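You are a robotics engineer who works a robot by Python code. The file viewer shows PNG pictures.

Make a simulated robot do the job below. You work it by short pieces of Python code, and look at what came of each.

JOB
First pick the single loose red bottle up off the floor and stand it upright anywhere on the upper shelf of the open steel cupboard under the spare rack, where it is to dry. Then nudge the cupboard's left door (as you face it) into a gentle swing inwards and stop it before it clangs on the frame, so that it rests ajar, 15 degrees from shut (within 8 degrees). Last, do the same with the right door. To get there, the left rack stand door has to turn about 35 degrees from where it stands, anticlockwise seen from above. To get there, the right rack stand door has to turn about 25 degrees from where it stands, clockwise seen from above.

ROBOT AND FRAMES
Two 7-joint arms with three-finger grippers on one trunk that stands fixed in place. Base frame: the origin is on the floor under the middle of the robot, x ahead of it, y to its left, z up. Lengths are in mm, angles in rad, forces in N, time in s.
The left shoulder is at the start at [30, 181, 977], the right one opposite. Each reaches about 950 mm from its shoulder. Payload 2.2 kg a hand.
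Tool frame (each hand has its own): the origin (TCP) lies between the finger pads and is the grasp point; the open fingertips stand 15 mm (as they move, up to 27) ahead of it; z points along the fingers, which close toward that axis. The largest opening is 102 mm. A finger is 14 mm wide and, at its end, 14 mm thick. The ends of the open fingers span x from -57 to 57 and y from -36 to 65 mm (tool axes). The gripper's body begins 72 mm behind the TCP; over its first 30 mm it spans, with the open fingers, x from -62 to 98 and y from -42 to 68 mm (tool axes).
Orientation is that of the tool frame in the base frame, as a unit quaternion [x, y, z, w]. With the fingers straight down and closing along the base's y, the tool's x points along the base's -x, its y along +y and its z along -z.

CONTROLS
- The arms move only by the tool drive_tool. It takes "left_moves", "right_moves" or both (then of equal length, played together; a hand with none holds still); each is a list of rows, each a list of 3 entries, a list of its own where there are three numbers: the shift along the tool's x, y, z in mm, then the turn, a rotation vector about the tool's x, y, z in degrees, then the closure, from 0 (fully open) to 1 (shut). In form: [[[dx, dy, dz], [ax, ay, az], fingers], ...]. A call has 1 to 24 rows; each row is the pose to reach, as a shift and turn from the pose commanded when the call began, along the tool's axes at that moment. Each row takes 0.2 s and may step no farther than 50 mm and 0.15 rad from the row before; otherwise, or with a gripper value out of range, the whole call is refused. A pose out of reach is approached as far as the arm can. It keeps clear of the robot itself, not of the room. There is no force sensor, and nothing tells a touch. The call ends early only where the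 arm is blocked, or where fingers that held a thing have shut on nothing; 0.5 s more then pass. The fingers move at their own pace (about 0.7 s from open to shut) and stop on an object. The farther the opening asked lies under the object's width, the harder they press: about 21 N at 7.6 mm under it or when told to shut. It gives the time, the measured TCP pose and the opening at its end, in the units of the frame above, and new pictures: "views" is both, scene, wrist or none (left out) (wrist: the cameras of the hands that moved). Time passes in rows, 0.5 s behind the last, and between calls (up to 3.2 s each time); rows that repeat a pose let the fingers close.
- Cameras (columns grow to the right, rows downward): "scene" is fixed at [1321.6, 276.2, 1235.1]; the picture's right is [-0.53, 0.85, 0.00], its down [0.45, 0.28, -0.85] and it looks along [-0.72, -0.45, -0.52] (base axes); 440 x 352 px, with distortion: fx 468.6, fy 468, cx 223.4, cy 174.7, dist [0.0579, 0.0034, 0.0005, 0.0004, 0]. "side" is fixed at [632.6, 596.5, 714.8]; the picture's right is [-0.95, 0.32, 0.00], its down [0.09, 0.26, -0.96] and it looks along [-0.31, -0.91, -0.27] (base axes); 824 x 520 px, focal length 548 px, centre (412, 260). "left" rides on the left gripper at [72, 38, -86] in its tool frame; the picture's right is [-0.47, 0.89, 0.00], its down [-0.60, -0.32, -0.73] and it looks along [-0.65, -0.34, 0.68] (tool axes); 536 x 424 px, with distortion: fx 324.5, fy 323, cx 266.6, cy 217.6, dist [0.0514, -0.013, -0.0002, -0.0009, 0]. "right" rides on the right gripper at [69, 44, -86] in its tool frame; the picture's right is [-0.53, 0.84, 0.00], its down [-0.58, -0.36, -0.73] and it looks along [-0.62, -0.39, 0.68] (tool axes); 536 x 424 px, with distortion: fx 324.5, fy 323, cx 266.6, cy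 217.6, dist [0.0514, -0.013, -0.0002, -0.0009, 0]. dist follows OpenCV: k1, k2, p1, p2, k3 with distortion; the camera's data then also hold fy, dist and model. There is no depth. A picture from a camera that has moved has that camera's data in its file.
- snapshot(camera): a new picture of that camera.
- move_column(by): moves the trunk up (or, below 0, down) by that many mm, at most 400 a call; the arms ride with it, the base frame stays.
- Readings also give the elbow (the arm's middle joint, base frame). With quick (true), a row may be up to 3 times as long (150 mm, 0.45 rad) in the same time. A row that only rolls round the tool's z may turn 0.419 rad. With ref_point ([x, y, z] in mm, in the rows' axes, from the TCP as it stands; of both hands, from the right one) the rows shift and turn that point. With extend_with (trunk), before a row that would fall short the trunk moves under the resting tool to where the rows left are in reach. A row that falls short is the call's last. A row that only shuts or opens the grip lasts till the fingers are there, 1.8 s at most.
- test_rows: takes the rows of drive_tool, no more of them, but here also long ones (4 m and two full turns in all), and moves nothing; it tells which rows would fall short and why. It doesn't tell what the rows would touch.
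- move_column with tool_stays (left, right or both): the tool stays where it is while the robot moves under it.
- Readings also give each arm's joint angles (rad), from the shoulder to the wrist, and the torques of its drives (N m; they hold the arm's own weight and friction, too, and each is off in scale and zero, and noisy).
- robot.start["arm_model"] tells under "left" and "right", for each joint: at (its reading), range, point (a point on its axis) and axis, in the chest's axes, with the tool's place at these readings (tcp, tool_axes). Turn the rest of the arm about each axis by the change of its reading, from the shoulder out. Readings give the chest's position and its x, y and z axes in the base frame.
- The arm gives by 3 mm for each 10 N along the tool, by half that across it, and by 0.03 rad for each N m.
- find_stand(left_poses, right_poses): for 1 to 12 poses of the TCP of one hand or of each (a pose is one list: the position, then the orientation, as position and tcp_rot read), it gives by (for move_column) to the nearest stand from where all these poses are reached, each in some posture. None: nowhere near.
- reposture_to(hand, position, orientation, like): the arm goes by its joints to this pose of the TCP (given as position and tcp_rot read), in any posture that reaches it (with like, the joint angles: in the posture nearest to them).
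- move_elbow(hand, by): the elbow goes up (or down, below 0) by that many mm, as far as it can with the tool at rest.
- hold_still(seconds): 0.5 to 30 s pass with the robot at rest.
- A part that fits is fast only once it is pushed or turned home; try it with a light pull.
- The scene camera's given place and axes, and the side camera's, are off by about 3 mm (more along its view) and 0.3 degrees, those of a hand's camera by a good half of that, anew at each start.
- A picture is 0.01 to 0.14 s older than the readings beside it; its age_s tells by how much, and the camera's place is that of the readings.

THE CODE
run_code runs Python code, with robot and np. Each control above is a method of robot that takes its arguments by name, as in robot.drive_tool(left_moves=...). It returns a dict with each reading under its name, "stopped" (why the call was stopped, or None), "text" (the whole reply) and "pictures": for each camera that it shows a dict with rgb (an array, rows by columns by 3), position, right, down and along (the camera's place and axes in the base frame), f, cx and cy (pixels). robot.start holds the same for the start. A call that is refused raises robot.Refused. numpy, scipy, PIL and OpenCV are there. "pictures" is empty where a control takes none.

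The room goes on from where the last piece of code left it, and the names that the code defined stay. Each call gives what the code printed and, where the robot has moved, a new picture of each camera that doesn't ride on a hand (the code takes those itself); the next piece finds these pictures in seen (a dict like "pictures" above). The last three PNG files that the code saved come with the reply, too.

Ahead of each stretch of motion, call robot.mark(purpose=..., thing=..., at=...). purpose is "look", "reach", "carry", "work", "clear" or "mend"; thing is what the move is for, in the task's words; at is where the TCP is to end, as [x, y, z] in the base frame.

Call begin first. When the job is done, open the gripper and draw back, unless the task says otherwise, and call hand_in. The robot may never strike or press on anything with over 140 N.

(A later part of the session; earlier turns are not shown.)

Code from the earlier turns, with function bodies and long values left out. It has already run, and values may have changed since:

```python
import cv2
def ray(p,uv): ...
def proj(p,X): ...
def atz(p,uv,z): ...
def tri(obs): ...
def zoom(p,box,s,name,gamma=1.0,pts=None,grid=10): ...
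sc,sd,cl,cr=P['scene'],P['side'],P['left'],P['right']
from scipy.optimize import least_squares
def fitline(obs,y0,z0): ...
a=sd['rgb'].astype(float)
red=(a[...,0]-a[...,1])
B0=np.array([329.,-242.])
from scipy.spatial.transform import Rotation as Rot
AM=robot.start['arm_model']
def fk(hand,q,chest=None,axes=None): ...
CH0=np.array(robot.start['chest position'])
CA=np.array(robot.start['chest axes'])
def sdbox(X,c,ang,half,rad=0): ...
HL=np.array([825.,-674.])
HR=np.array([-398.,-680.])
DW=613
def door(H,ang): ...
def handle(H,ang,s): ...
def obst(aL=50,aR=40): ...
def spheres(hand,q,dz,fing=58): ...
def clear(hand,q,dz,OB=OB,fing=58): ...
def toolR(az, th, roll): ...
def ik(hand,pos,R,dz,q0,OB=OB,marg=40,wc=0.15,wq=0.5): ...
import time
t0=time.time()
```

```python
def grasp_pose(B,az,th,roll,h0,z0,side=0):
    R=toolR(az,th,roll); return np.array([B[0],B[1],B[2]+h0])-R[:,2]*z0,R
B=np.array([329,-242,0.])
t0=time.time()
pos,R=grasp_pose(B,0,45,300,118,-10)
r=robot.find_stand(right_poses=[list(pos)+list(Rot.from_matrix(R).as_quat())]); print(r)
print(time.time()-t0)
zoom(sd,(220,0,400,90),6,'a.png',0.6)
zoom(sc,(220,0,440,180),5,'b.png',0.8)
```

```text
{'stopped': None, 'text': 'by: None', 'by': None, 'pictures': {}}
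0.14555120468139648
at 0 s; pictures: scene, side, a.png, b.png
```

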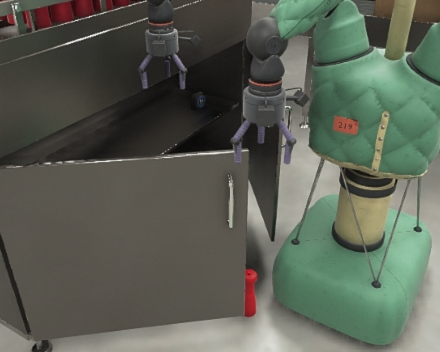

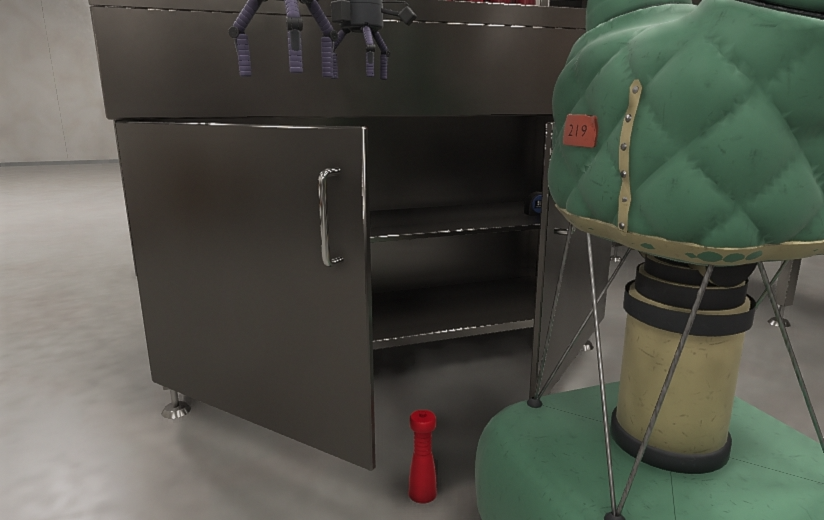

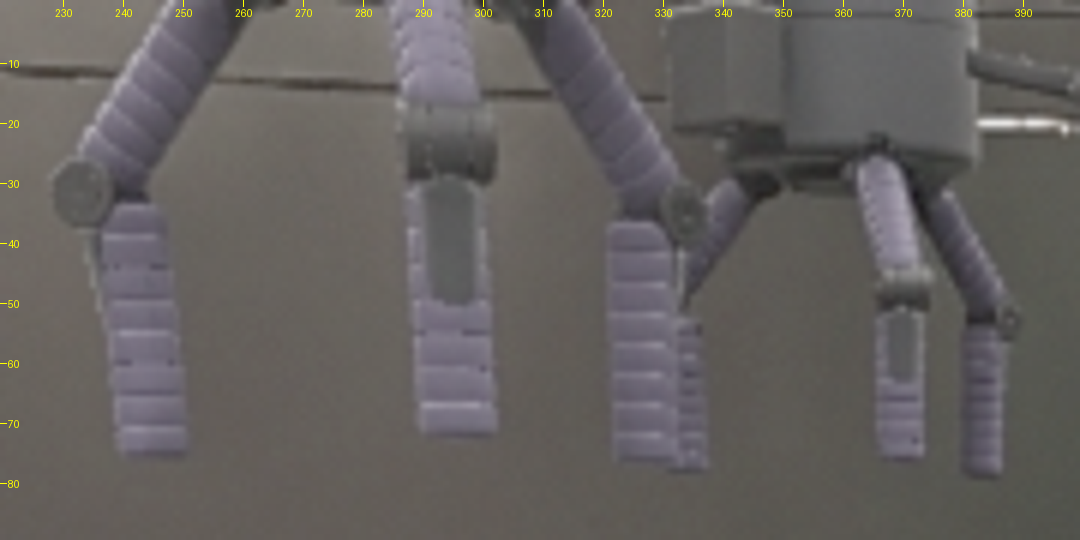

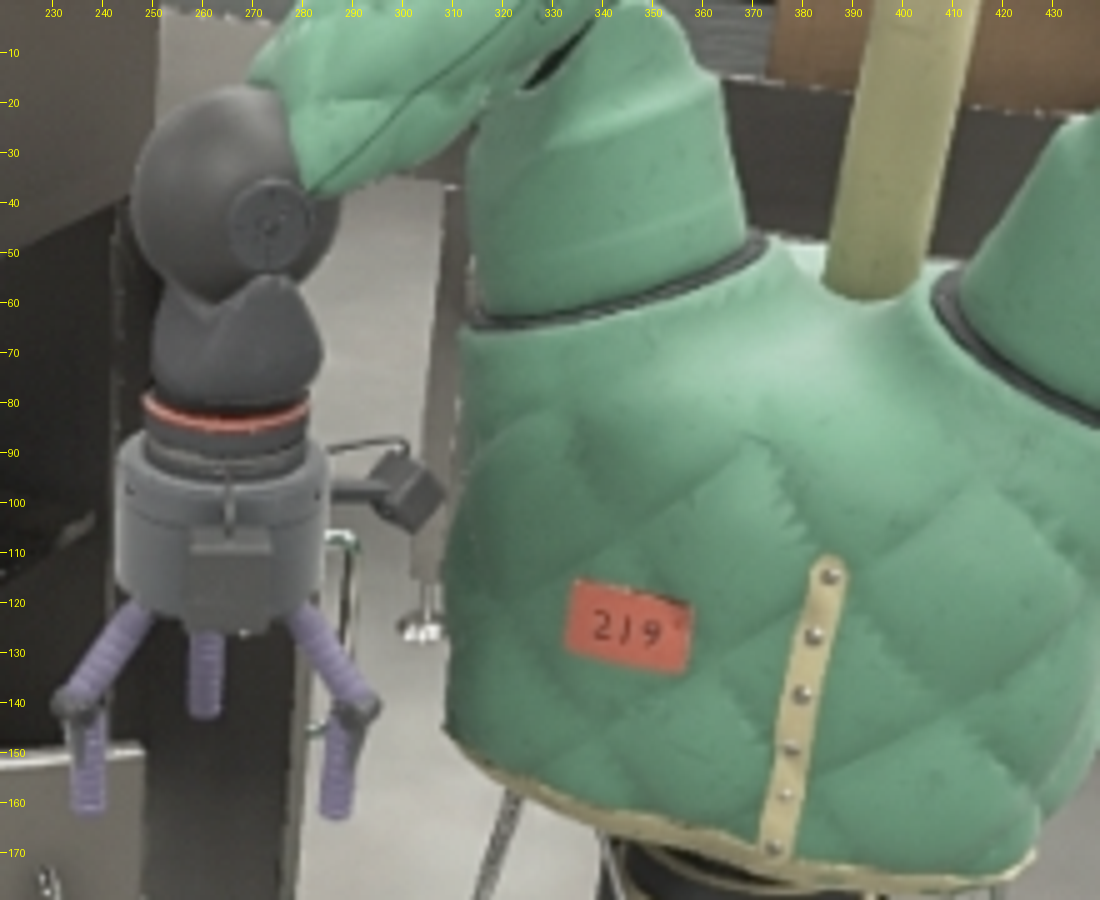

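```python
def stand(pos,R,hand='right'):
    return robot.find_stand(**{hand+'_poses':[[float(x) for x in list(pos)+list(Rot.from_matrix(R).as_quat())]]})['by']
for roll in (0,300):
  print('roll',roll)
  for th in (40,45,50,55,60,70,80,90):
    print(th,[(az,stand(*grasp_pose(B,az,th,roll,120 if th<60 else 150,-10))) for az in (-90,-60,-30,0,20,40,60,80,100)])
```

```text
roll 0
40 [(-90, None), (-60, None), (-30, None), (0, None), (20, None), (40, None), (60, None), (80, None), (100, None)]
45 [(-90, None), (-60, None), (-30, None), (0, None), (20, None), (40, None), (60, None), (80, None), (100, None)]
50 [(-90, None), (-60, None), (-30, None), (0, None), (20, None), (40, None), (60, None), (80, None), (100, None)]
55 [(-90, None), (-60, None), (-30, None), (0, None), (20, None), (40, None), (60, None), (80, None), (100, None)]
60 [(-90, None), (-60, None), (-30, None), (0, None), (20, None), (40, 0.0), (60, None), (80, None), (100, None)]
70 [(-90, None), (-60, None), (-30, None), (0, None), (20, None), (40, 0.0), (60, 0.0), (80, None), (100, None)]
80 [(-90, None), (-60, 0.0), (-30, 0.0), (0, None), (20, None), (40, 0.0), (60, 0.0), (80, 0.0), (100, None)]
90 [(-90, 0.0), (-60, 0.0), (-30, 0.0), (0, None), (20, None), (40, 0.0), (60, 0.0), (80, 0.0), (100, 0.0)]
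roll 300
40 [(-90, None), (-60, None), (-30, None), (0, None), (20, None), (40, None), (60, None), (80, None), (100, None)]
45 [(-90, None), (-60, None), (-30, None), (0, None), (20, None), (40, None), (60, None), (80, None), (100, None)]
50 [(-90, None), (-60, None), (-30, None), (0, None), (20, None), (40, None), (60, None), (80, None), (100, None)]
55 [(-90, None), (-60, None), (-30, None), (0, None), (20, None), (40, None), (60, None), (80, None), (100, None)]
60 [(-90, None), (-60, None), (-30, None), (0, None), (20, None), (40, None), (60, None), (80, None), (100, None)]
70 [(-90, None), (-60, None), (-30, None), (0, None), (20, None), (40, None), (60, None), (80, None), (100, None)]
80 [(-90, 0.0), (-60, None), (-30, None), (0, 0.0), (20, 0.0), (40, 0.0), (60, None), (80, None), (100, None)]
90 [(-90, 0.0), (-60, None), (-30, 0.0), (0, 0.0), (20, 0.0), (40, 0.0), (60, None), (80, None), (100, 0.0)]
at 0 s; pictures: scene, side
```

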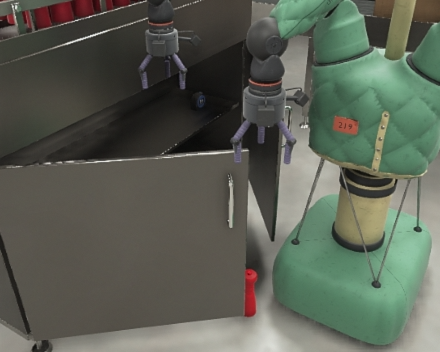

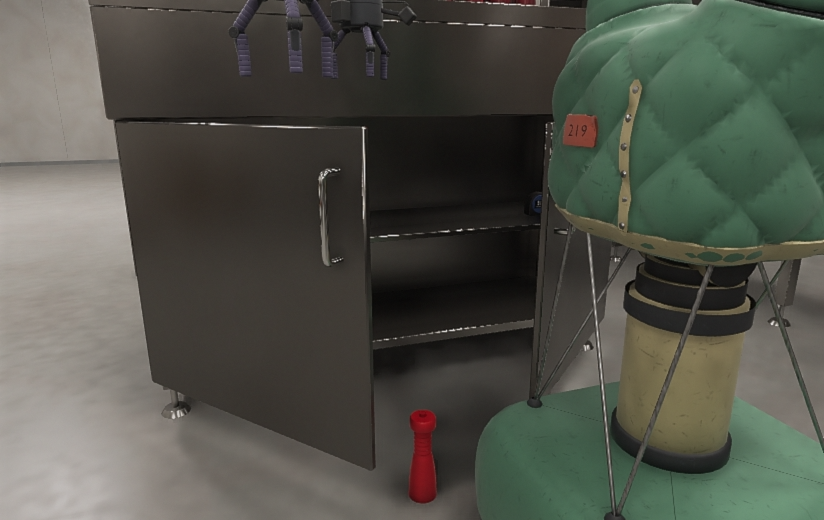

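```python
CMD={h:(np.array(robot.start[h+'_position'],float),Rot.from_quat(robot.start[h+'_tcp_rot']).as_matrix()) for h in ('left','right')}
def rows_from(hand,poses,base=None):
    p0,R0=base if base is not None else CMD[hand]
    return [[[float(x) for x in R0.T@(p-p0)],[float(x) for x in Rot.from_matrix(R0.T@R).as_rotvec(degrees=True)],float(g)] for p,R,g in poses]
for roll in (0,120,240):
  for az,th in ((50,45),(50,55),(0,60)):
    pos,R=grasp_pose(B,az,th,roll,120,-10)
    r=robot.test_rows(right_moves=rows_from('right',[(np.array([330,-420,450.]),toolR(az,75,roll),0),(pos-R[:,2]*70,R,0),(pos,R,0)]))
    print(roll,az,th,r['text'],'\n')
```

```text
0 50 45 right hand would fall short: row 3 (row 3: joint 2 at its end (1 is at the shoulder); short by 65.0 mm and 0.0 rad; the last pose is in reach with the trunk moved by -50.0 mm; with extend_with the robot looks for a place from which the rows are in reach) 

0 50 55 right hand would fall short: row 3 (row 3: joint 2 at its end (1 is at the shoulder); short by 26.0 mm and 0.0 rad; the last pose is in reach with the trunk moved by -50.0 mm; with extend_with the robot looks for a place from which the rows are in reach) 

0 0 60 right hand would fall short: row 2, 3 (row 2: joint 3, 7 at its end (1 is at the shoulder); short by 284.0 mm and 0.332 rad; no clear posture reaches the last pose from here; with extend_with the robot looks for a place from which the rows are in reach) 

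120 50 45 right hand would fall short: row 3 (row 3: joint 2 at its end (1 is at the shoulder); short by 61.0 mm and 0.0 rad; no clear posture reaches the last pose from here; with extend_with the robot looks for a place from which the rows are in reach) 

120 50 55 right hand would fall short: row 3 (row 3: the arm would meet the robot's body; short by 33.0 mm and 0.0 rad; no clear posture reaches the last pose from here; with extend_with the robot looks for a place from which the rows are in reach) 

120 0 60 right hand would fall short: row 2, 3 (row 2: the arm would meet the robot's body; short by 58.0 mm and 0.035 rad; no clear posture reaches the last pose from here; with extend_with the robot looks for a place from which the rows are in reach) 

240 50 45 right hand would fall short: row 3 (row 3: joint 2 at its end (1 is at the shoulder); short by 63.0 mm and 0.0 rad; no clear posture reaches the last pose from here; with extend_with the robot looks for a place from which the rows are in reach) 

240 50 55 right hand would fall short: row 3 (row 3: joint 2 at its end (1 is at the shoulder); short by 27.0 mm and 0.0 rad; no clear posture reaches the last pose from here; with extend_with the robot looks for a place from which the rows are in reach) 

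240 0 60 right hand would fall short: row 2, 3 (row 2: the arm would meet the robot's body; short by 58.0 mm and 0.035 rad; no clear posture reaches the last pose from here; with extend_with the robot looks for a place from which the rows are in reach)
at 0 s; pictures: scene, side
```

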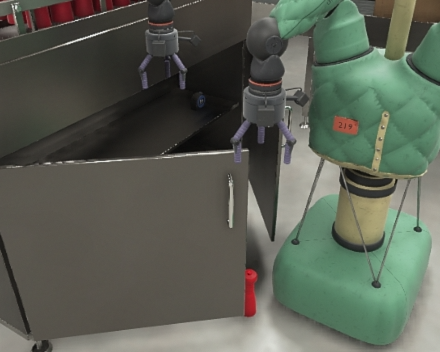

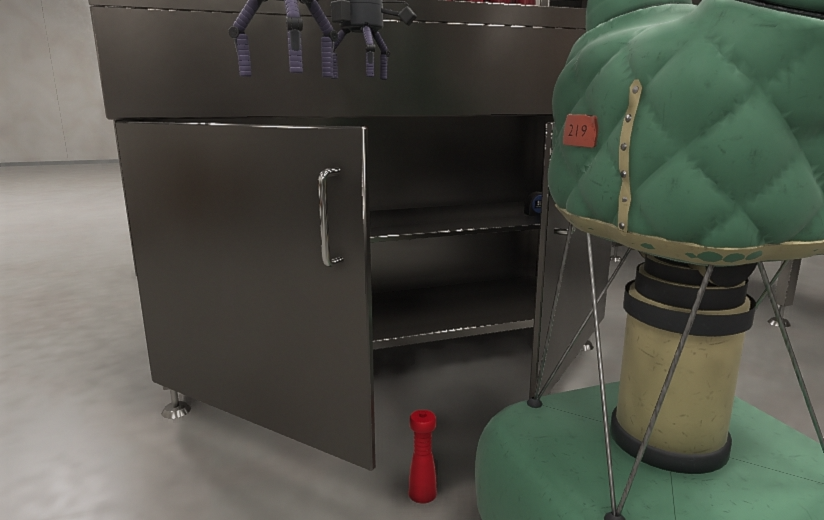

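```python
def vert(obs):
    # vertical line position from pixel observations
    def f(q):
        out=[]
        for p,uv in obs:
            o,v=ray(p,uv); n=np.array([-v[1],v[0]]); out.append((q-o[:2])@n/np.linalg.norm(n))
        return out
    s=least_squares(f,[0,-300.]); return s.x,np.array(s.fun)
print('Rdoor inner edge',vert([(sd,(544,130)),(sd,(531.5,360)),(sc,(270.7,238)),(sc,(278,135))]))
print('Rdoor outer edge',vert([(sd,(551,130)),(sd,(537.5,360)),(sc,(273.8,238)),(sc,(281.5,135))]))
print('Ldoor inner edge',vert([(sd,(366.5,140)),(sd,(375,465)),(sc,(248.3,152)),(sc,(244.5,300))]))
for th,h0 in ((40,122),(45,120),(50,120)):
  for az in (30,45,60,75):
    pos,R=grasp_pose(B,az,th,0,h0,-10)
    for q0 in ([1.1,2.04,0.1,0.7,-2,-0.7,-1],[1.1,1.85,0.6,0.3,-2,-0.7,-1]):
        q,e,er=ik('right',pos,R,-61,np.array(q0),wc=0)
        p,T=fk('right',q,CH0+[0,0,-61],CA)
        print(th,az,q,round(e,1),{k:v for k,v in clear('right',q,-61).items() if k in('Rdoor','Ldoor')},p[2].round(),p[3].round(),p[4].round(),p[5].round())
```

```text
Rdoor inner edge (array([  84.06, -285.71]), array([-2.08,  2.09, -0.61,  0.59]))
Rdoor outer edge (array([  75.12, -277.44]), array([-1.84,  1.85, -0.52,  0.5 ]))
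Ldoor inner edge (array([ 433.76, -201.11]), array([-1.16,  1.16, -1.16,  1.16]))
40 30 [ 1.17  2.01  0.67  0.05 -1.83 -0.76 -2.98] 0.8 {'Ldoor': (61, 'fing'), 'Rdoor': (-23, 'u2')} [  97. -301.  789.] [ 117. -281.  600.] [ 148. -320.  494.] [ 185. -327.  262.]
40 30 [ 1.17  2.01  0.67  0.05 -1.83 -0.76 -2.98] 0.8 {'Ldoor': (61, 'fing'), 'Rdoor': (-23, 'u2')} [  97. -301.  789.] [ 117. -281.  600.] [ 148. -320.  494.] [ 185. -327.  262.]
40 45 [ 1.14  2.04  0.47  0.19 -2.12 -0.8  -2.9 ] 0.0 {'Ldoor': (64, 'fing'), 'Rdoor': (-13, 'u2')} [ 100. -295.  785.] [ 134. -305.  597.] [ 168. -346.  493.] [ 211. -360.  262.]
40 45 [ 1.14  2.04  0.47  0.19 -2.12 -0.8  -2.9 ] 0.0 {'Ldoor': (64, 'fing'), 'Rdoor': (-13, 'u2')} [ 100. -295.  785.] [ 134. -305.  597.] [ 168. -346.  493.] [ 211. -360.  263.]
40 60 [ 1.09  2.04  0.32  0.31 -2.37 -0.83 -2.85] 8.0 {'Ldoor': (51, 'fing'), 'Rdoor': (1, 'u2')} [ 107. -292.  786.] [ 156. -324.  604.] [ 194. -366.  502.] [ 243. -383.  273.]
40 60 [ 1.09  2.04  0.32  0.31 -2.37 -0.83 -2.85] 8.0 {'Ldoor': (51, 'fing'), 'Rdoor': (1, 'u2')} [ 107. -292.  786.] [ 155. -324.  604.] [ 194. -366.  502.] [ 243. -383.  273.]
40 75 [ 1.03  2.04  0.27  0.31 -2.6  -0.9  -2.8 ] 17.9 {'Ldoor': (41, 'fing'), 'Rdoor': (13, 'u2')} [ 116. -287.  788.] [ 173. -325.  609.] [ 218. -370.  511.] [ 278. -394.  285.]
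40 75 [ 1.03  2.04  0.27  0.31 -2.6  -0.9  -2.8 ] 17.9 {'Ldoor': (41, 'fing'), 'Rdoor': (13, 'u2')} [ 116. -287.  788.] [ 173. -325.  609.] [ 218. -370.  511.] [ 278. -394.  285.]
45 30 [ 1.13  1.93  0.77  0.05 -1.8  -0.65 -2.98] 1.4 {'Ldoor': (60, 'fing'), 'Rdoor': (-15, 'u2')} [ 105. -308.  800.] [ 125. -284.  612.] [ 158. -320.  505.] [ 197. -322.  274.]
45 30 [ 1.13  1.93  0.77  0.05 -1.8  -0.65 -2.98] 1.4 {'Ldoor': (60, 'fing'), 'Rdoor': (-15, 'u2')} [ 105. -308.  800.] [ 125. -284.  612.] [ 158. -320.  505.] [ 197. -322.  274.]
45 45 [ 1.11  1.97  0.65  0.05 -2.15 -0.72 -2.84] 0.0 {'Ldoor': (65, 'fing'), 'Rdoor': (-9, 'u2')} [ 107. -302.  795.] [ 135. -291.  606.] [ 172. -334.  504.] [ 220. -351.  275.]
45 45 [ 1.11  1.97  0.65  0.06 -2.15 -0.72 -2.84] 0.0 {'Ldoor': (65, 'fing'), 'Rdoor': (-9, 'u2')} [ 107. -302.  795.] [ 135. -291.  606.] [ 172. -334.  504.] [ 220. -351.  275.]
45 60 [ 1.07  2.04  0.39  0.22 -2.41 -0.78 -2.79] 0.0 {'Ldoor': (51, 'fing'), 'Rdoor': (2, 'u2')} [ 111. -290.  787.] [ 156. -311.  602.] [ 198. -355.  502.] [ 252. -376.  275.]
45 60 [ 1.07  2.04  0.4   0.2  -2.41 -0.79 -2.78] 0.0 {'Ldoor': (51, 'fing'), 'Rdoor': (1, 'u2')} [ 111. -290.  787.] [ 155. -309.  602.] [ 197. -353.  502.] [ 252. -376.  275.]
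45 75 [ 1.01  2.04  0.28  0.31 -2.63 -0.83 -2.77] 9.2 {'Ldoor': (41, 'fing'), 'Rdoor': (16, 'u2')} [ 119. -286.  788.] [ 178. -321.  610.] [ 224. -365.  512.] [ 285. -386.  286.]
45 75 [ 1.01  2.04  0.28  0.31 -2.63 -0.83 -2.77] 9.2 {'Ldoor': (41, 'fing'), 'Rdoor': (16, 'u2')} [ 119. -286.  788.] [ 178. -321.  610.] [ 224. -365.  512.] [ 285. -386.  286.]
50 30 [ 1.09  1.85  0.86  0.05 -1.77 -0.55 -2.98] 1.5 {'Ldoor': (58, 'fing'), 'Rdoor': (-5, 'u2')} [ 114. -313.  813.] [ 134. -286.  625.] [ 169. -318.  518.] [ 209. -315.  287.]
50 30 [ 1.09  1.85  0.86  0.05 -1.77 -0.55 -2.98] 1.5 {'Ldoor': (58, 'fing'), 'Rdoor': (-5, 'u2')} [ 114. -313.  813.] [ 134. -286.  625.] [ 169. -318.  518.] [ 209. -315.  287.]
50 45 [ 1.07  1.88  0.76  0.05 -2.14 -0.6  -2.83] 0.0 {'Ldoor': (63, 'cam'), 'Rdoor': (0, 'u2')} [ 116. -309.  809.] [ 142. -293.  620.] [ 182. -331.  517.] [ 230. -341.  287.]
50 45 [ 1.07  1.88  0.76  0.05 -2.14 -0.6  -2.83] 0.0 {'Ldoor': (63, 'cam'), 'Rdoor': (0, 'u2')} [ 116. -309.  809.] [ 142. -293.  620.] [ 182. -331.  517.] [ 230. -341.  287.]
50 60 [ 1.04  1.95  0.61  0.07 -2.46 -0.7  -2.72] 0.0 {'Ldoor': (51, 'cam'), 'Rdoor': (9, 'u2')} [ 119. -299.  800.] [ 155. -296.  612.] [ 200. -340.  514.] [ 259. -364.  287.]
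50 60 [ 1.04  1.95  0.61  0.06 -2.46 -0.71 -2.71] 0.0 {'Ldoor': (51, 'cam'), 'Rdoor': (8, 'u2')} [ 119. -298.  799.] [ 154. -294.  612.] [ 199. -339.  513.] [ 259. -364.  287.]
50 75 [ 0.99  2.03  0.33  0.24 -2.67 -0.77 -2.71] 0.0 {'Ldoor': (40, 'cam'), 'Rdoor': (18, 'u2')} [ 122. -284.  790.] [ 179. -311.  609.] [ 228. -354.  512.] [ 293. -378.  287.]
50 75 [ 0.99  2.04  0.35  0.2  -2.68 -0.79 -2.7 ] 0.0 {'Ldoor': (40, 'cam'), 'Rdoor': (16, 'u2')} [ 122. -284.  789.] [ 176. -306.  607.] [ 226. -351.  511.] [ 293. -378.  287.]
at 0 s; pictures: none, as the robot has not moved
```

```python
HR=np.array([80-613*np.cos(np.radians(40)),-282-613*np.sin(np.radians(40))]); print(HR)
OB=obst()
for th in (32,36,40,44):
  for az in (55,65,75,85,95):
    pos,R=grasp_pose(B,az,th,210,158,2)
    q,e,er=ik('right',pos,R,-61,np.array([1.05,2.04,0.0,0.8,-2.4,-0.8,-0.2]),wc=0)
    p,T=fk('right',q,CH0+[0,0,-61],CA)
    print(th,az,q,round(e,1),{k:v for k,v in clear('right',q,-61).items() if k in('Rdoor','Ldoor')},p[3].round(),p[5].round(),stand(pos,R))
```

```text
[-389.59 -676.03]
32 55 [ 1.16  2.04  0.05  0.7  -2.21 -0.91 -0.4 ] 0.0 {'Ldoor': (65, 'fing'), 'Rdoor': (9, 'u2')} [ 155. -377.  621.] [ 217. -402.  280.] None
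32 65 [ 1.12  2.04  0.26  0.31 -2.45 -1.06 -0.22] 0.7 {'Ldoor': (71, 'fing'), 'Rdoor': (1, 'u2')} [ 154. -338.  607.] [ 246. -419.  281.] None
32 75 [ 1.07  2.04  0.22  0.31 -2.58 -1.1  -0.19] 8.6 {'Ldoor': (64, 'fing'), 'Rdoor': (10, 'u2')} [ 169. -338.  611.] [ 275. -426.  292.] None
32 85 [ 1.02  2.04  0.19  0.31 -2.71 -1.15 -0.18] 16.7 {'Ldoor': (58, 'fing'), 'Rdoor': (19, 'u2')} [ 184. -336.  616.] [ 303. -427.  302.] None
32 95 [ 0.97  2.04  0.17  0.31 -2.83 -1.19 -0.18] 24.5 {'Ldoor': (53, 'fing'), 'Rdoor': (29, 'u2')} [ 198. -332.  620.] [ 331. -424.  312.] None
36 55 [ 1.14  2.    0.    0.87 -2.15 -0.8  -0.47] 0.0 {'Ldoor': (63, 'fing'), 'Rdoor': (23, 'u2')} [ 167. -394.  637.] [ 222. -395.  294.] None
36 65 [ 1.1   2.02  0.03  0.72 -2.38 -0.87 -0.33] 0.0 {'Ldoor': (69, 'fing'), 'Rdoor': (22, 'u2')} [ 176. -379.  632.] [ 250. -411.  294.] None
36 75 [ 1.05  2.04  0.15  0.42 -2.59 -1.02 -0.2 ] 0.0 {'Ldoor': (64, 'fing'), 'Rdoor': (16, 'u2')} [ 178. -348.  617.] [ 281. -422.  294.] None
36 85 [ 1.    2.04  0.19  0.31 -2.73 -1.1  -0.16] 7.5 {'Ldoor': (57, 'fing'), 'Rdoor': (21, 'u2')} [ 187. -334.  616.] [ 309. -423.  303.] None
36 95 [ 0.95  2.04  0.16  0.33 -2.84 -1.13 -0.17] 15.2 {'Ldoor': (51, 'fing'), 'Rdoor': (31, 'u2')} [ 202. -332.  622.] [ 335. -419.  313.] None
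40 55 [ 1.11  1.97 -0.04  0.99 -2.08 -0.69 -0.53] 0.0 {'Ldoor': (62, 'fing'), 'Rdoor': (35, 'u2')} [ 178. -404.  650.] [ 228. -387.  306.] None
40 65 [ 1.08  1.97  0.01  0.86 -2.34 -0.75 -0.37] 0.0 {'Ldoor': (68, 'fing'), 'Rdoor': (36, 'u2')} [ 187. -393.  647.] [ 254. -402.  306.] None
40 75 [ 1.03  2.04 -0.08  0.79 -2.55 -0.84 -0.26] 0.0 {'Ldoor': (66, 'fing'), 'Rdoor': (32, 'u2')} [ 197. -380.  641.] [ 283. -413.  306.] None
40 85 [ 0.99  2.04  0.07  0.5  -2.74 -0.98 -0.17] 0.0 {'Ldoor': (58, 'fing'), 'Rdoor': (30, 'u2')} [ 200. -351.  628.] [ 314. -418.  306.] None
40 95 [ 0.94  2.04  0.08  0.45 -2.84 -1.04 -0.18] 6.9 {'Ldoor': (50, 'fing'), 'Rdoor': (36, 'u2')} [ 210. -341.  629.] [ 337. -414.  314.] None
44 55 [ 1.09  1.83  0.19  0.92 -2.04 -0.61 -0.56] 0.0 {'Ldoor': (60, 'fing'), 'Rdoor': (54, 'u2')} [ 185. -403.  661.] [ 234. -378.  318.] None
44 65 [ 1.05  1.88  0.11  0.89 -2.3  -0.65 -0.4 ] 0.0 {'Ldoor': (68, 'fing'), 'Rdoor': (52, 'u2')} [ 195. -398.  660.] [ 259. -392.  318.] None
44 75 [ 1.02  1.97 -0.06  0.89 -2.53 -0.71 -0.29] 0.0 {'Ldoor': (67, 'fing'), 'Rdoor': (47, 'u2')} [ 207. -391.  657.] [ 286. -402.  318.] None
44 85 [ 0.97  2.01 -0.06  0.77 -2.72 -0.81 -0.2 ] 0.0 {'Ldoor': (59, 'fing'), 'Rdoor': (45, 'u2')} [ 216. -374.  650.] [ 315. -407.  318.] None
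44 95 [ 0.93  2.04 -0.07  0.71 -2.84 -0.89 -0.19] 3.7 {'Ldoor': (50, 'fing'), 'Rdoor': (46, 'u2')} [ 224. -361.  647.] [ 338. -405.  321.] None
at 0 s; pictures: scene, side
```

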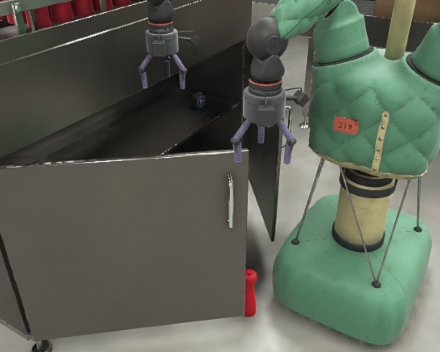

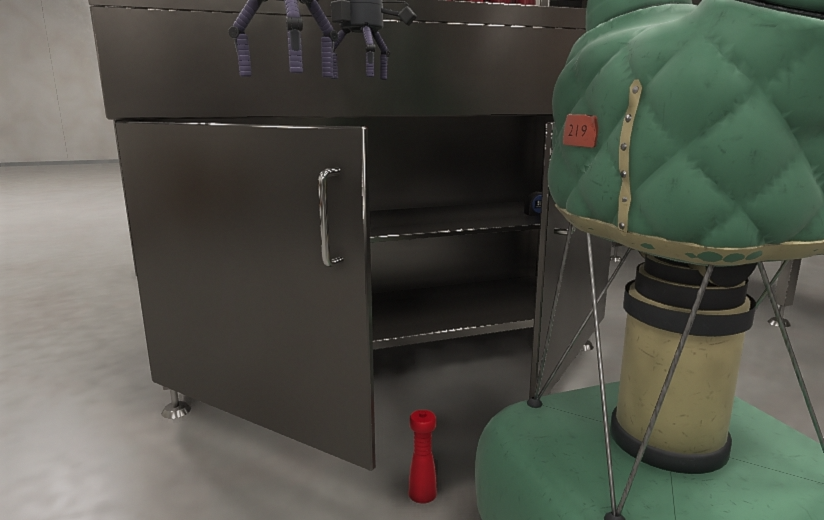

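```python
import re
def short(t): return t.replace('right hand would fall short: ','').replace('; with extend_with the robot looks for a place from which the rows are in reach','').replace(' (1 is at the shoulder)','')
for roll in (210,330):
 for g in (0,0.3):
  for az,th in ((20,40),(35,40),(50,40),(65,40),(80,40)):
    pos,R=grasp_pose(B,az,th,roll,158,2)
    r=robot.test_rows(right_moves=rows_from('right',[(np.array([330,-420,450.]),toolR(az,75,roll),g),(pos-R[:,2]*70,R,g),(pos,R,g)]))
    print(roll,g,az,th,short(r['text']))
```

```text
210 0 20 40 row 2, 3 (row 2: the arm would meet the robot's body; short by 36.0 mm and 0.07 rad; no clear posture reaches the last pose from here)
210 0 35 40 row 2, 3 (row 2: the arm would meet the robot's body; short by 12.0 mm and 0.017 rad; no clear posture reaches the last pose from here)
210 0 50 40 row 3 (row 3: the arm would meet the robot's body; short by 38.0 mm and 0.0 rad; no clear posture reaches the last pose from here)
210 0 65 40 row 2, 3 (row 2: joint 4, 7 at its end; short by 163.0 mm and 0.401 rad; no clear posture reaches the last pose from here)
210 0 80 40 row 2, 3 (row 2: joint 4, 7 at its end; short by 181.0 mm and 0.471 rad; the last pose is in reach with the trunk moved by -50.0 mm)
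210 0.3 20 40 row 2, 3 (row 2: the arm would meet the robot's body; short by 36.0 mm and 0.07 rad; no clear posture reaches the last pose from here)
210 0.3 35 40 row 2, 3 (row 2: the arm would meet the robot's body; short by 12.0 mm and 0.017 rad; no clear posture reaches the last pose from here)
210 0.3 50 40 row 3 (row 3: the arm would meet the robot's body; short by 38.0 mm and 0.0 rad; no clear posture reaches the last pose from here)
210 0.3 65 40 row 2, 3 (row 2: joint 4, 7 at its end; short by 163.0 mm and 0.401 rad; no clear posture reaches the last pose from here)
210 0.3 80 40 row 2, 3 (row 2: joint 4, 7 at its end; short by 181.0 mm and 0.471 rad; the last pose is in reach with the trunk moved by -50.0 mm)
330 0 20 40 row 2, 3 (row 2: the arm would meet the robot's body; short by 34.0 mm and 0.07 rad; no clear posture reaches the last pose from here)
330 0 35 40 row 2, 3 (row 2: the arm would meet the robot's body; short by 7.0 mm and 0.017 rad; no clear posture reaches the last pose from here)
330 0 50 40 row 3 (row 3: the arm would meet the robot's body; short by 43.0 mm and 0.0 rad; no clear posture reaches the last pose from here)
330 0 65 40 row 3 (row 3: joint 2 at its end; short by 51.0 mm and 0.0 rad; no clear posture reaches the last pose from here)
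330 0 80 40 row 2, 3 (row 2: joint 2 at its end; short by 13.0 mm and 0.035 rad; the last pose is in reach with the trunk moved by -50.0 mm)
330 0.3 20 40 row 2, 3 (row 2: the arm would meet the robot's body; short by 34.0 mm and 0.07 rad; no clear posture reaches the last pose from here)
330 0.3 35 40 row 2, 3 (row 2: the arm would meet the robot's body; short by 7.0 mm and 0.017 rad; no clear posture reaches the last pose from here)
330 0.3 50 40 row 3 (row 3: the arm would meet the robot's body; short by 43.0 mm and 0.0 rad; no clear posture reaches the last pose from here)
330 0.3 65 40 row 3 (row 3: joint 2 at its end; short by 51.0 mm and 0.0 rad; no clear posture reaches the last pose from here)
330 0.3 80 40 row 2, 3 (row 2: joint 2 at its end; short by 13.0 mm and 0.035 rad; the last pose is in reach with the trunk moved by -50.0 mm)
at 0 s; pictures: scene, side
```

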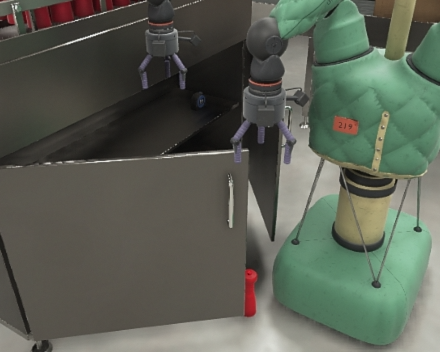

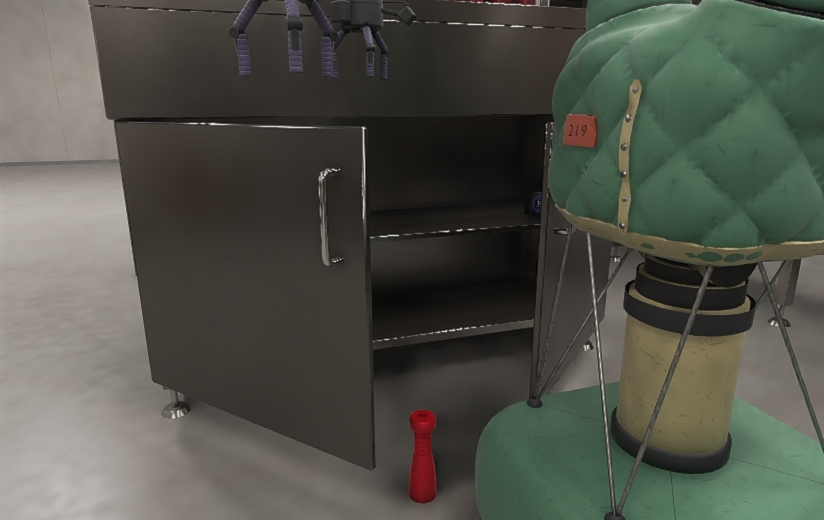

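```python
def verdict(pos,R):
    t=robot.test_rows(right_moves=rows_from('right',[(pos,R,0)]))['text']
    if 'no clear posture' in t: return 'x'
    m=re.search(r'trunk moved by (-?[\d.]+)',t)
    return m.group(1) if m else short(t)[-60:]
for th in (36,39,42,45):
  for dx in (-8,-4,0,4):
    print(th,dx,[(az,verdict(*grasp_pose(B+[dx,0,0],az,th,210,158,2))) for az in (66,70,74,78,82,86,90)])
```

```text
36 -8 [(66, 'x'), (70, 'x'), (74, 'x'), (78, 'x'), (82, 'x'), (86, 'x'), (90, 'x')]
36 -4 [(66, 'x'), (70, 'x'), (74, 'x'), (78, 'x'), (82, 'x'), (86, 'x'), (90, 'x')]
36 0 [(66, 'x'), (70, 'x'), (74, 'x'), (78, 'x'), (82, 'x'), (86, 'x'), (90, 'x')]
36 4 [(66, '-50.0'), (70, '-50.0'), (74, 'x'), (78, 'x'), (82, 'x'), (86, 'x'), (90, 'x')]
39 -8 [(66, 'x'), (70, 'x'), (74, 'x'), (78, '-50.0'), (82, '-50.0'), (86, 'x'), (90, 'x')]
39 -4 [(66, 'x'), (70, 'x'), (74, 'x'), (78, '-50.0'), (82, 'x'), (86, 'x'), (90, 'x')]
39 0 [(66, 'x'), (70, 'x'), (74, 'x'), (78, '-50.0'), (82, 'x'), (86, 'x'), (90, 'x')]
39 4 [(66, '-50.0'), (70, '-50.0'), (74, '-50.0'), (78, '-50.0'), (82, 'x'), (86, 'x'), (90, 'x')]
42 -8 [(66, 'x'), (70, 'x'), (74, 'x'), (78, '-50.0'), (82, '-50.0'), (86, '-50.0'), (90, '-50.0')]
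42 -4 [(66, 'x'), (70, 'x'), (74, 'x'), (78, '-50.0'), (82, '-50.0'), (86, '-50.0'), (90, '-50.0')]
42 0 [(66, 'x'), (70, 'x'), (74, '-50.0'), (78, '-50.0'), (82, '-50.0'), (86, '-50.0'), (90, 'x')]
42 4 [(66, '-50.0'), (70, '-50.0'), (74, '-50.0'), (78, '-50.0'), (82, '-50.0'), (86, '-50.0'), (90, 'x')]
45 -8 [(66, 'x'), (70, 'x'), (74, 'x'), (78, '-50.0'), (82, '-50.0'), (86, '-50.0'), (90, '-50.0')]
45 -4 [(66, 'x'), (70, 'x'), (74, '-50.0'), (78, '-50.0'), (82, '-50.0'), (86, '-50.0'), (90, '-50.0')]
45 0 [(66, 'x'), (70, 'x'), (74, '-50.0'), (78, '-50.0'), (82, '-50.0'), (86, '-50.0'), (90, '-50.0')]
45 4 [(66, '-50.0'), (70, '-50.0'), (74, '-50.0'), (78, '-50.0'), (82, '-50.0'), (86, '-50.0'), (90, '-50.0')]
at 0 s; pictures: scene, side
```

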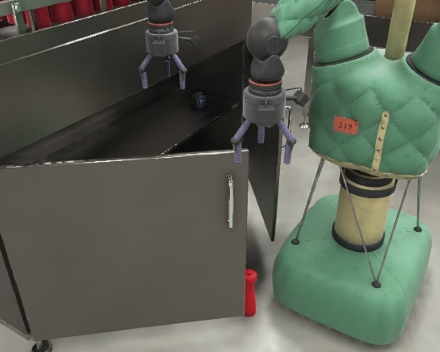

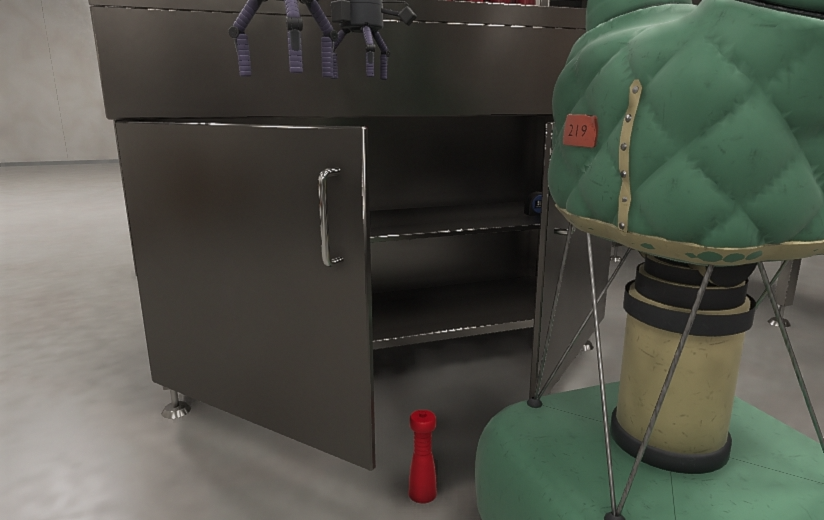

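```python
for roll in (90,330):
  for dx in (-6,0,4):
    print(roll,dx,[(az,verdict(*grasp_pose(B+[dx,0,0],az,40,roll,158,2))) for az in (66,70,74,78,82,86)])
def tips(hand,rd,r=57.5,z=15):
    p=np.array(rd[hand+'_position']);R=Rot.from_quat(rd[hand+'_tcp_rot']).as_matrix()
    return np.array([p+R@np.array([r*np.cos(np.radians(a)),r*np.sin(np.radians(a)),z]) for a in (90,-30,210)])
TT=np.r_[tips('left',robot.start),tips('right',robot.start)]
print(proj(sd,TT),proj(sc,TT))
zoom(sd,(220,30,400,90),6,'a.png',0.6,pts=proj(sd,TT))
zoom(sc,(130,60,310,180),6,'b.png',0.7,pts=proj(sc,TT))
```

```text
90 -6 [(66, 'x'), (70, 'x'), (74, 'x'), (78, '-50.0'), (82, '-50.0'), (86, 'x')]
90 0 [(66, 'x'), (70, 'x'), (74, 'x'), (78, '-50.0'), (82, '-50.0'), (86, 'x')]
90 4 [(66, '-50.0'), (70, '-50.0'), (74, '-50.0'), (78, '-50.0'), (82, 'x'), (86, 'x')]
330 -6 [(66, 'x'), (70, 'x'), (74, 'x'), (78, '-50.0'), (82, '-50.0'), (86, 'x')]
330 0 [(66, 'x'), (70, 'x'), (74, 'x'), (78, '-50.0'), (82, '-50.0'), (86, 'x')]
330 4 [(66, '-50.0'), (70, '-50.0'), (74, '-50.0'), (78, '-50.0'), (82, 'x'), (86, 'x')]
[[297.8   72.23]
 [328.38  76.76]
 [247.49  75.61]
 [371.11  76.78]
 [384.27  79.2 ]
 [335.78  78.46]] [[286.11 164.04]
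 [260.16 144.08]
 [237.45 163.45]
 [182.6   90.32]
 [168.33  78.86]
 [145.72  89.81]]
at 0 s; pictures: scene, side, a.png, b.png
```

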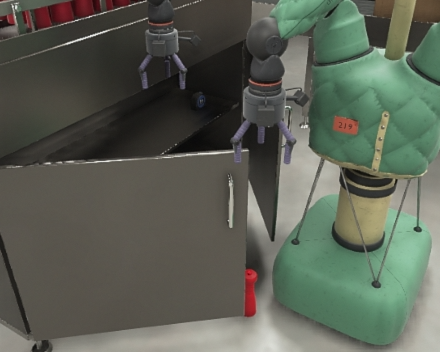

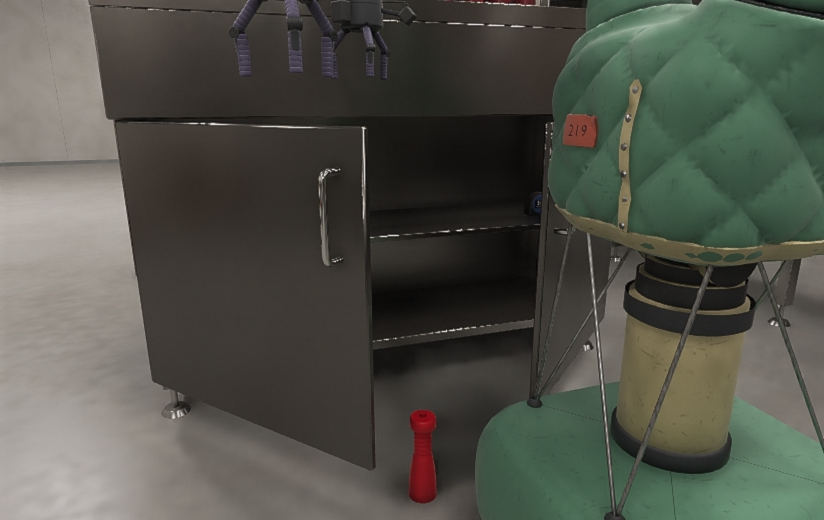

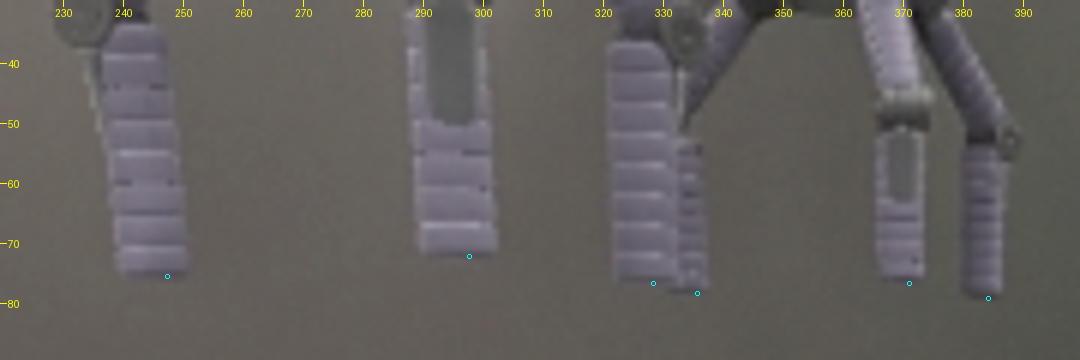

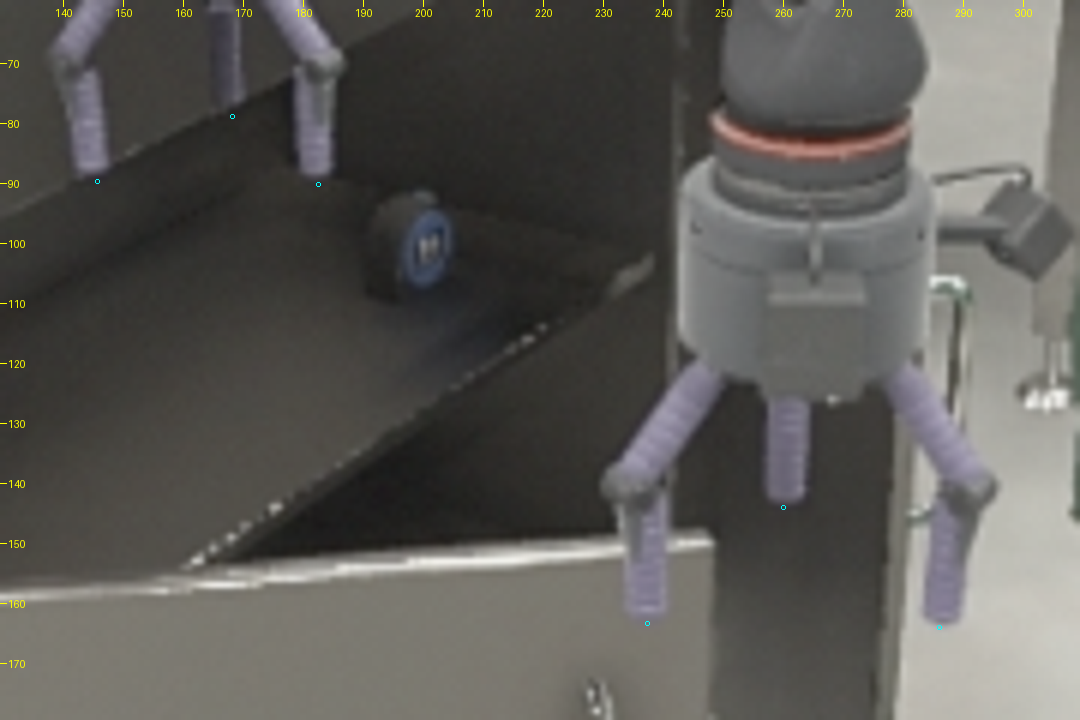

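```python
CAL={'side':[(TT[i],uv) for i,uv in enumerate([(295.8,72.0),(327.0,76.3),(244.8,75.5),(369.4,75.9),(383.2,78.9),(334.0,77.9)])],
     'scene':[(TT[i],uv) for i,uv in enumerate([(286.3,162.0),(260.2,142.2),(237.0,161.2),(182.0,88.0),(167.7,76.8),(144.6,87.6)])]}
robot.mark(purpose='reach',thing='red bottle',at=[329,-242,158])
r=robot.move_column(by=-60); print(r['text']); RD=r
```

```text
time_s: 1.4
left_position: [549.8, -109.2, 704.9]
left_tcp_rot: [-0.001, 1.0, 0.001, -0.001]
left_opening: 100.1
left_joint angles: [-0.492, 0.953, 0.136, 1.358, -0.396, 0.902, 0.771]
left_joint torques: [-10.98, -19.99, -18.47, -8.0, -0.15, -0.08, 0.08]
left_elbow: [323.2, 87.5, 1121.5]
right_position: [363.6, -506.1, 721.1]
right_tcp_rot: [0.0, 1.0, 0.0, -0.001]
right_opening: 99.5
right_joint angles: [0.723, 0.178, 0.279, 1.805, -0.417, 0.686, -0.422]
right_joint torques: [-5.1, -17.36, -13.8, -6.56, 0.09, 0.33, 0.04]
right_elbow: [142.7, -390.4, 1197.5]
trunk travel left (down, up): [-1.0, 539.0]
chest position: [1.0, -2.1, 915.5]
chest axes: [[1.0, 0.0, -0.003], [0.0, 1.0, 0.0021], [0.003, -0.0021, 1.0]]
at 1 s; pictures: scene, side
```

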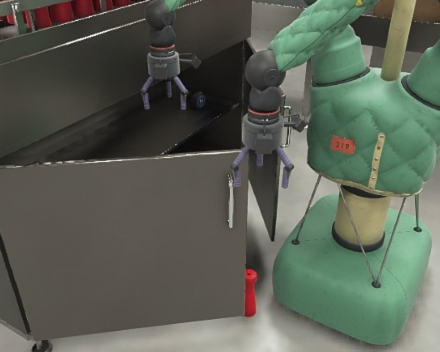

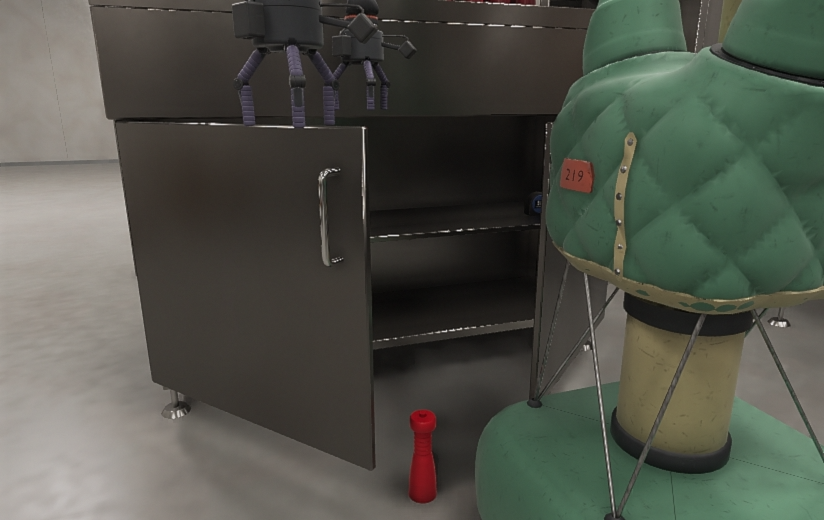

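```python
from scipy.interpolate import CubicSpline, PchipInterpolator
from scipy.spatial.transform import RotationSpline
def cur(hand,rd=None):
    rd=rd or RD
    return np.array(rd[hand+'_position'],float),Rot.from_quat(rd[hand+'_tcp_rot']).as_matrix()
CMD={h:cur(h) for h in ('left','right')}
def path(wps,vmax=40,wmax=0.11,ramp=3,n=None):
    Ps=np.array([w[0] for w in wps],float);Rs=Rot.from_matrix(np.array([w[1] for w in wps]));G=np.array([w[2] for w in wps],float)
    d=[max(np.hypot(np.linalg.norm(Ps[i+1]-Ps[i])/vmax,(Rs[i].inv()*Rs[i+1]).magnitude()/wmax),1e-3) for i in range(len(wps)-1)]
    t=np.r_[0,np.cumsum(d)]; fp=PchipInterpolator(t,Ps); fr=RotationSpline(t,Rs)
    tt=np.linspace(0,t[-1],600); pp=fp(tt); rr=fr(tt)
    ds=np.maximum(np.linalg.norm(np.diff(pp,axis=0),axis=1)/vmax,(rr[:-1].inv()*rr[1:]).magnitude()/wmax); s=np.r_[0,np.cumsum(ds)]
    k=n or 1
    while True:
        v=np.array([min(1,(i+1)/(ramp+.5),(k-i)/(ramp+.5)) for i in range(k)])
        if n or v.sum()>=s[-1]: break
        k+=1
    ts=np.interp(np.cumsum(v)/v.sum()*s[-1],s,tt)
    return [(fp(x),fr(x).as_matrix(),float(np.interp(x,t,G))) for x in ts]
def sim(hand,poses,q=None,dz=None,OBx=None,every=1,lim=70,skip=('floor','base')):
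    q=np.array(RD[hand+'_joint angles']) if q is None else q
    dz=RD['chest position'][2]-CH0[2] if dz is None else dz
    for i,(p,R,g) in enumerate(poses):
        q,e,er=ik(hand,p,R,dz,q,wc=0,wq=1.0)
        if i%every==0 or i==len(poses)-1: print(i,p.round(),q,round(e,1),{k:v for k,v in clear(hand,q,dz,OBx or OB).items() if v[0]<lim and k not in skip})
    return q
def test(hand,poses): return short(robot.test_rows(**{hand+'_moves':rows_from(hand,poses)})['text'])
def go(hand,poses,views='wrist',**kw):
    global RD
    r=robot.drive_tool(**{hand+'_moves':rows_from(hand,poses)},views=views,**kw); RD=r
    CMD[hand]=(poses[-1][0],poses[-1][1]) if r['stopped'] is None else cur(hand)
    print('stopped:',r['stopped']); 
    for k in ('_position','_tcp_rot','_opening','_joint angles','_joint torques','_elbow'): print(hand+k,r[hand+k])
    p,R=cur(hand); print('chest',r['chest position'],'err',p-poses[-1][0],Rot.from_matrix(poses[-1][1].T@R).as_rotvec(degrees=True))
    return r
AZ,TH,RO=79,39,90
GP,GR=grasp_pose(B,AZ,TH,RO,158,2)
hd=np.array([np.cos(np.radians(AZ)),np.sin(np.radians(AZ)),0])
PRE=GP-hd*50+[0,0,65]
p1=path([(*CMD['right'],0),(PRE,GR,0)])
q=sim('right',p1,every=2)
p2=path([(PRE,GR,0),(GP,GR,0)],vmax=20)
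q=sim('right',p2,q,every=2)
print(len(p1),len(p2),test('right',p1+p2[::2]+p2[-1:]))
```

```text
0 [ 363. -502.  711.] [ 0.73  0.21  0.28  1.8  -0.4   0.67 -0.43] 0.0 {}
2 [ 358. -481.  662.] [ 0.76  0.28  0.32  1.79 -0.31  0.59 -0.5 ] 0.0 {}
4 [ 352. -451.  593.] [ 0.82  0.41  0.37  1.76 -0.14  0.5  -0.66] 0.0 {}
6 [ 346. -422.  524.] [ 0.87  0.57  0.41  1.68  0.08  0.46 -0.87] 0.0 {}
8 [ 340. -392.  455.] [ 0.92  0.76  0.44  1.56  0.28  0.47 -1.09] 0.0 {}
10 [ 334. -362.  387.] [ 0.96  0.96  0.46  1.38  0.43  0.53 -1.24] 0.0 {}
12 [ 328. -333.  318.] [ 1.01  1.19  0.46  1.15  0.49  0.65 -1.32] 0.0 {}
14 [ 322. -305.  254.] [ 1.04  1.47  0.41  0.88  0.5   0.81 -1.32] 0.0 {}
16 [ 319. -293.  224.] [ 1.06  1.61  0.39  0.7   0.49  0.91 -1.3 ] 0.0 {}
0 [ 320. -289.  220.] [ 1.06  1.63  0.38  0.68  0.5   0.91 -1.3 ] 0.0 {}
2 [ 323. -274.  199.] [ 1.05  1.73  0.36  0.6   0.5   0.92 -1.28] 0.0 {'Rdoor': (67, 'u2')}
4 [ 327. -253.  172.] [ 1.03  1.88  0.3   0.45  0.49  0.96 -1.24] 0.0 {'Rdoor': (37, 'u2')}
6 [ 329. -244.  159.] [ 1.02  1.98  0.26  0.36  0.48  0.99 -1.22] 0.0 {'Ldoor': (62, 'fing'), 'Rdoor': (21, 'u2')}
17 7 every row is in reach
at 1 s; pictures: scene, side
```

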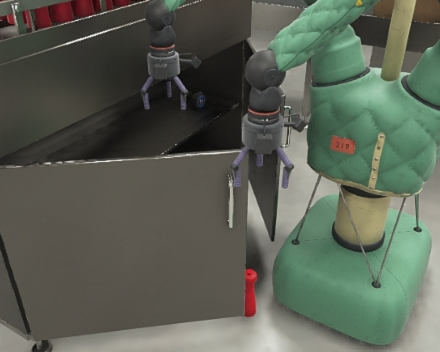

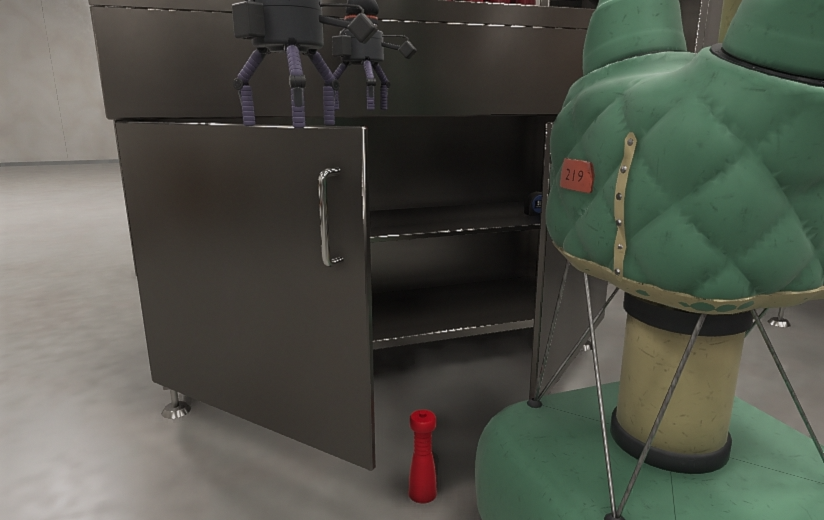

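```python
cr1=robot.snapshot(camera='right')['pictures']['right']; cl1=robot.snapshot(camera='left')['pictures']['left']
sd1,sc1=seen['side'],seen['scene']; RD1=RD
robot.mark(purpose='reach',thing='red bottle',at=[float(x) for x in GP])
r=go('right',p1); RD2=r
cr2=r['pictures']['right']
zoom(cr2,(0,0,536,424),2,'a.png',0.8,grid=20)
```

```text
stopped: None
right_position [317.4, -290.2, 227.3]
right_tcp_rot [0.088, 0.898, 0.428, 0.043]
right_opening 99.5
right_joint angles [1.063, 1.609, 0.321, 0.813, 0.517, 0.867, -1.335]
right_joint torques [-5.7, -18.27, -7.25, -1.14, 0.38, 1.38, -0.01]
right_elbow [199.7, -432.9, 709.5]
chest [1.0, -2.1, 915.4] err [-1.76  2.41  3.04] [ 0.02 -0.26  0.07]
at 6 s; pictures: scene, side, a.png
```

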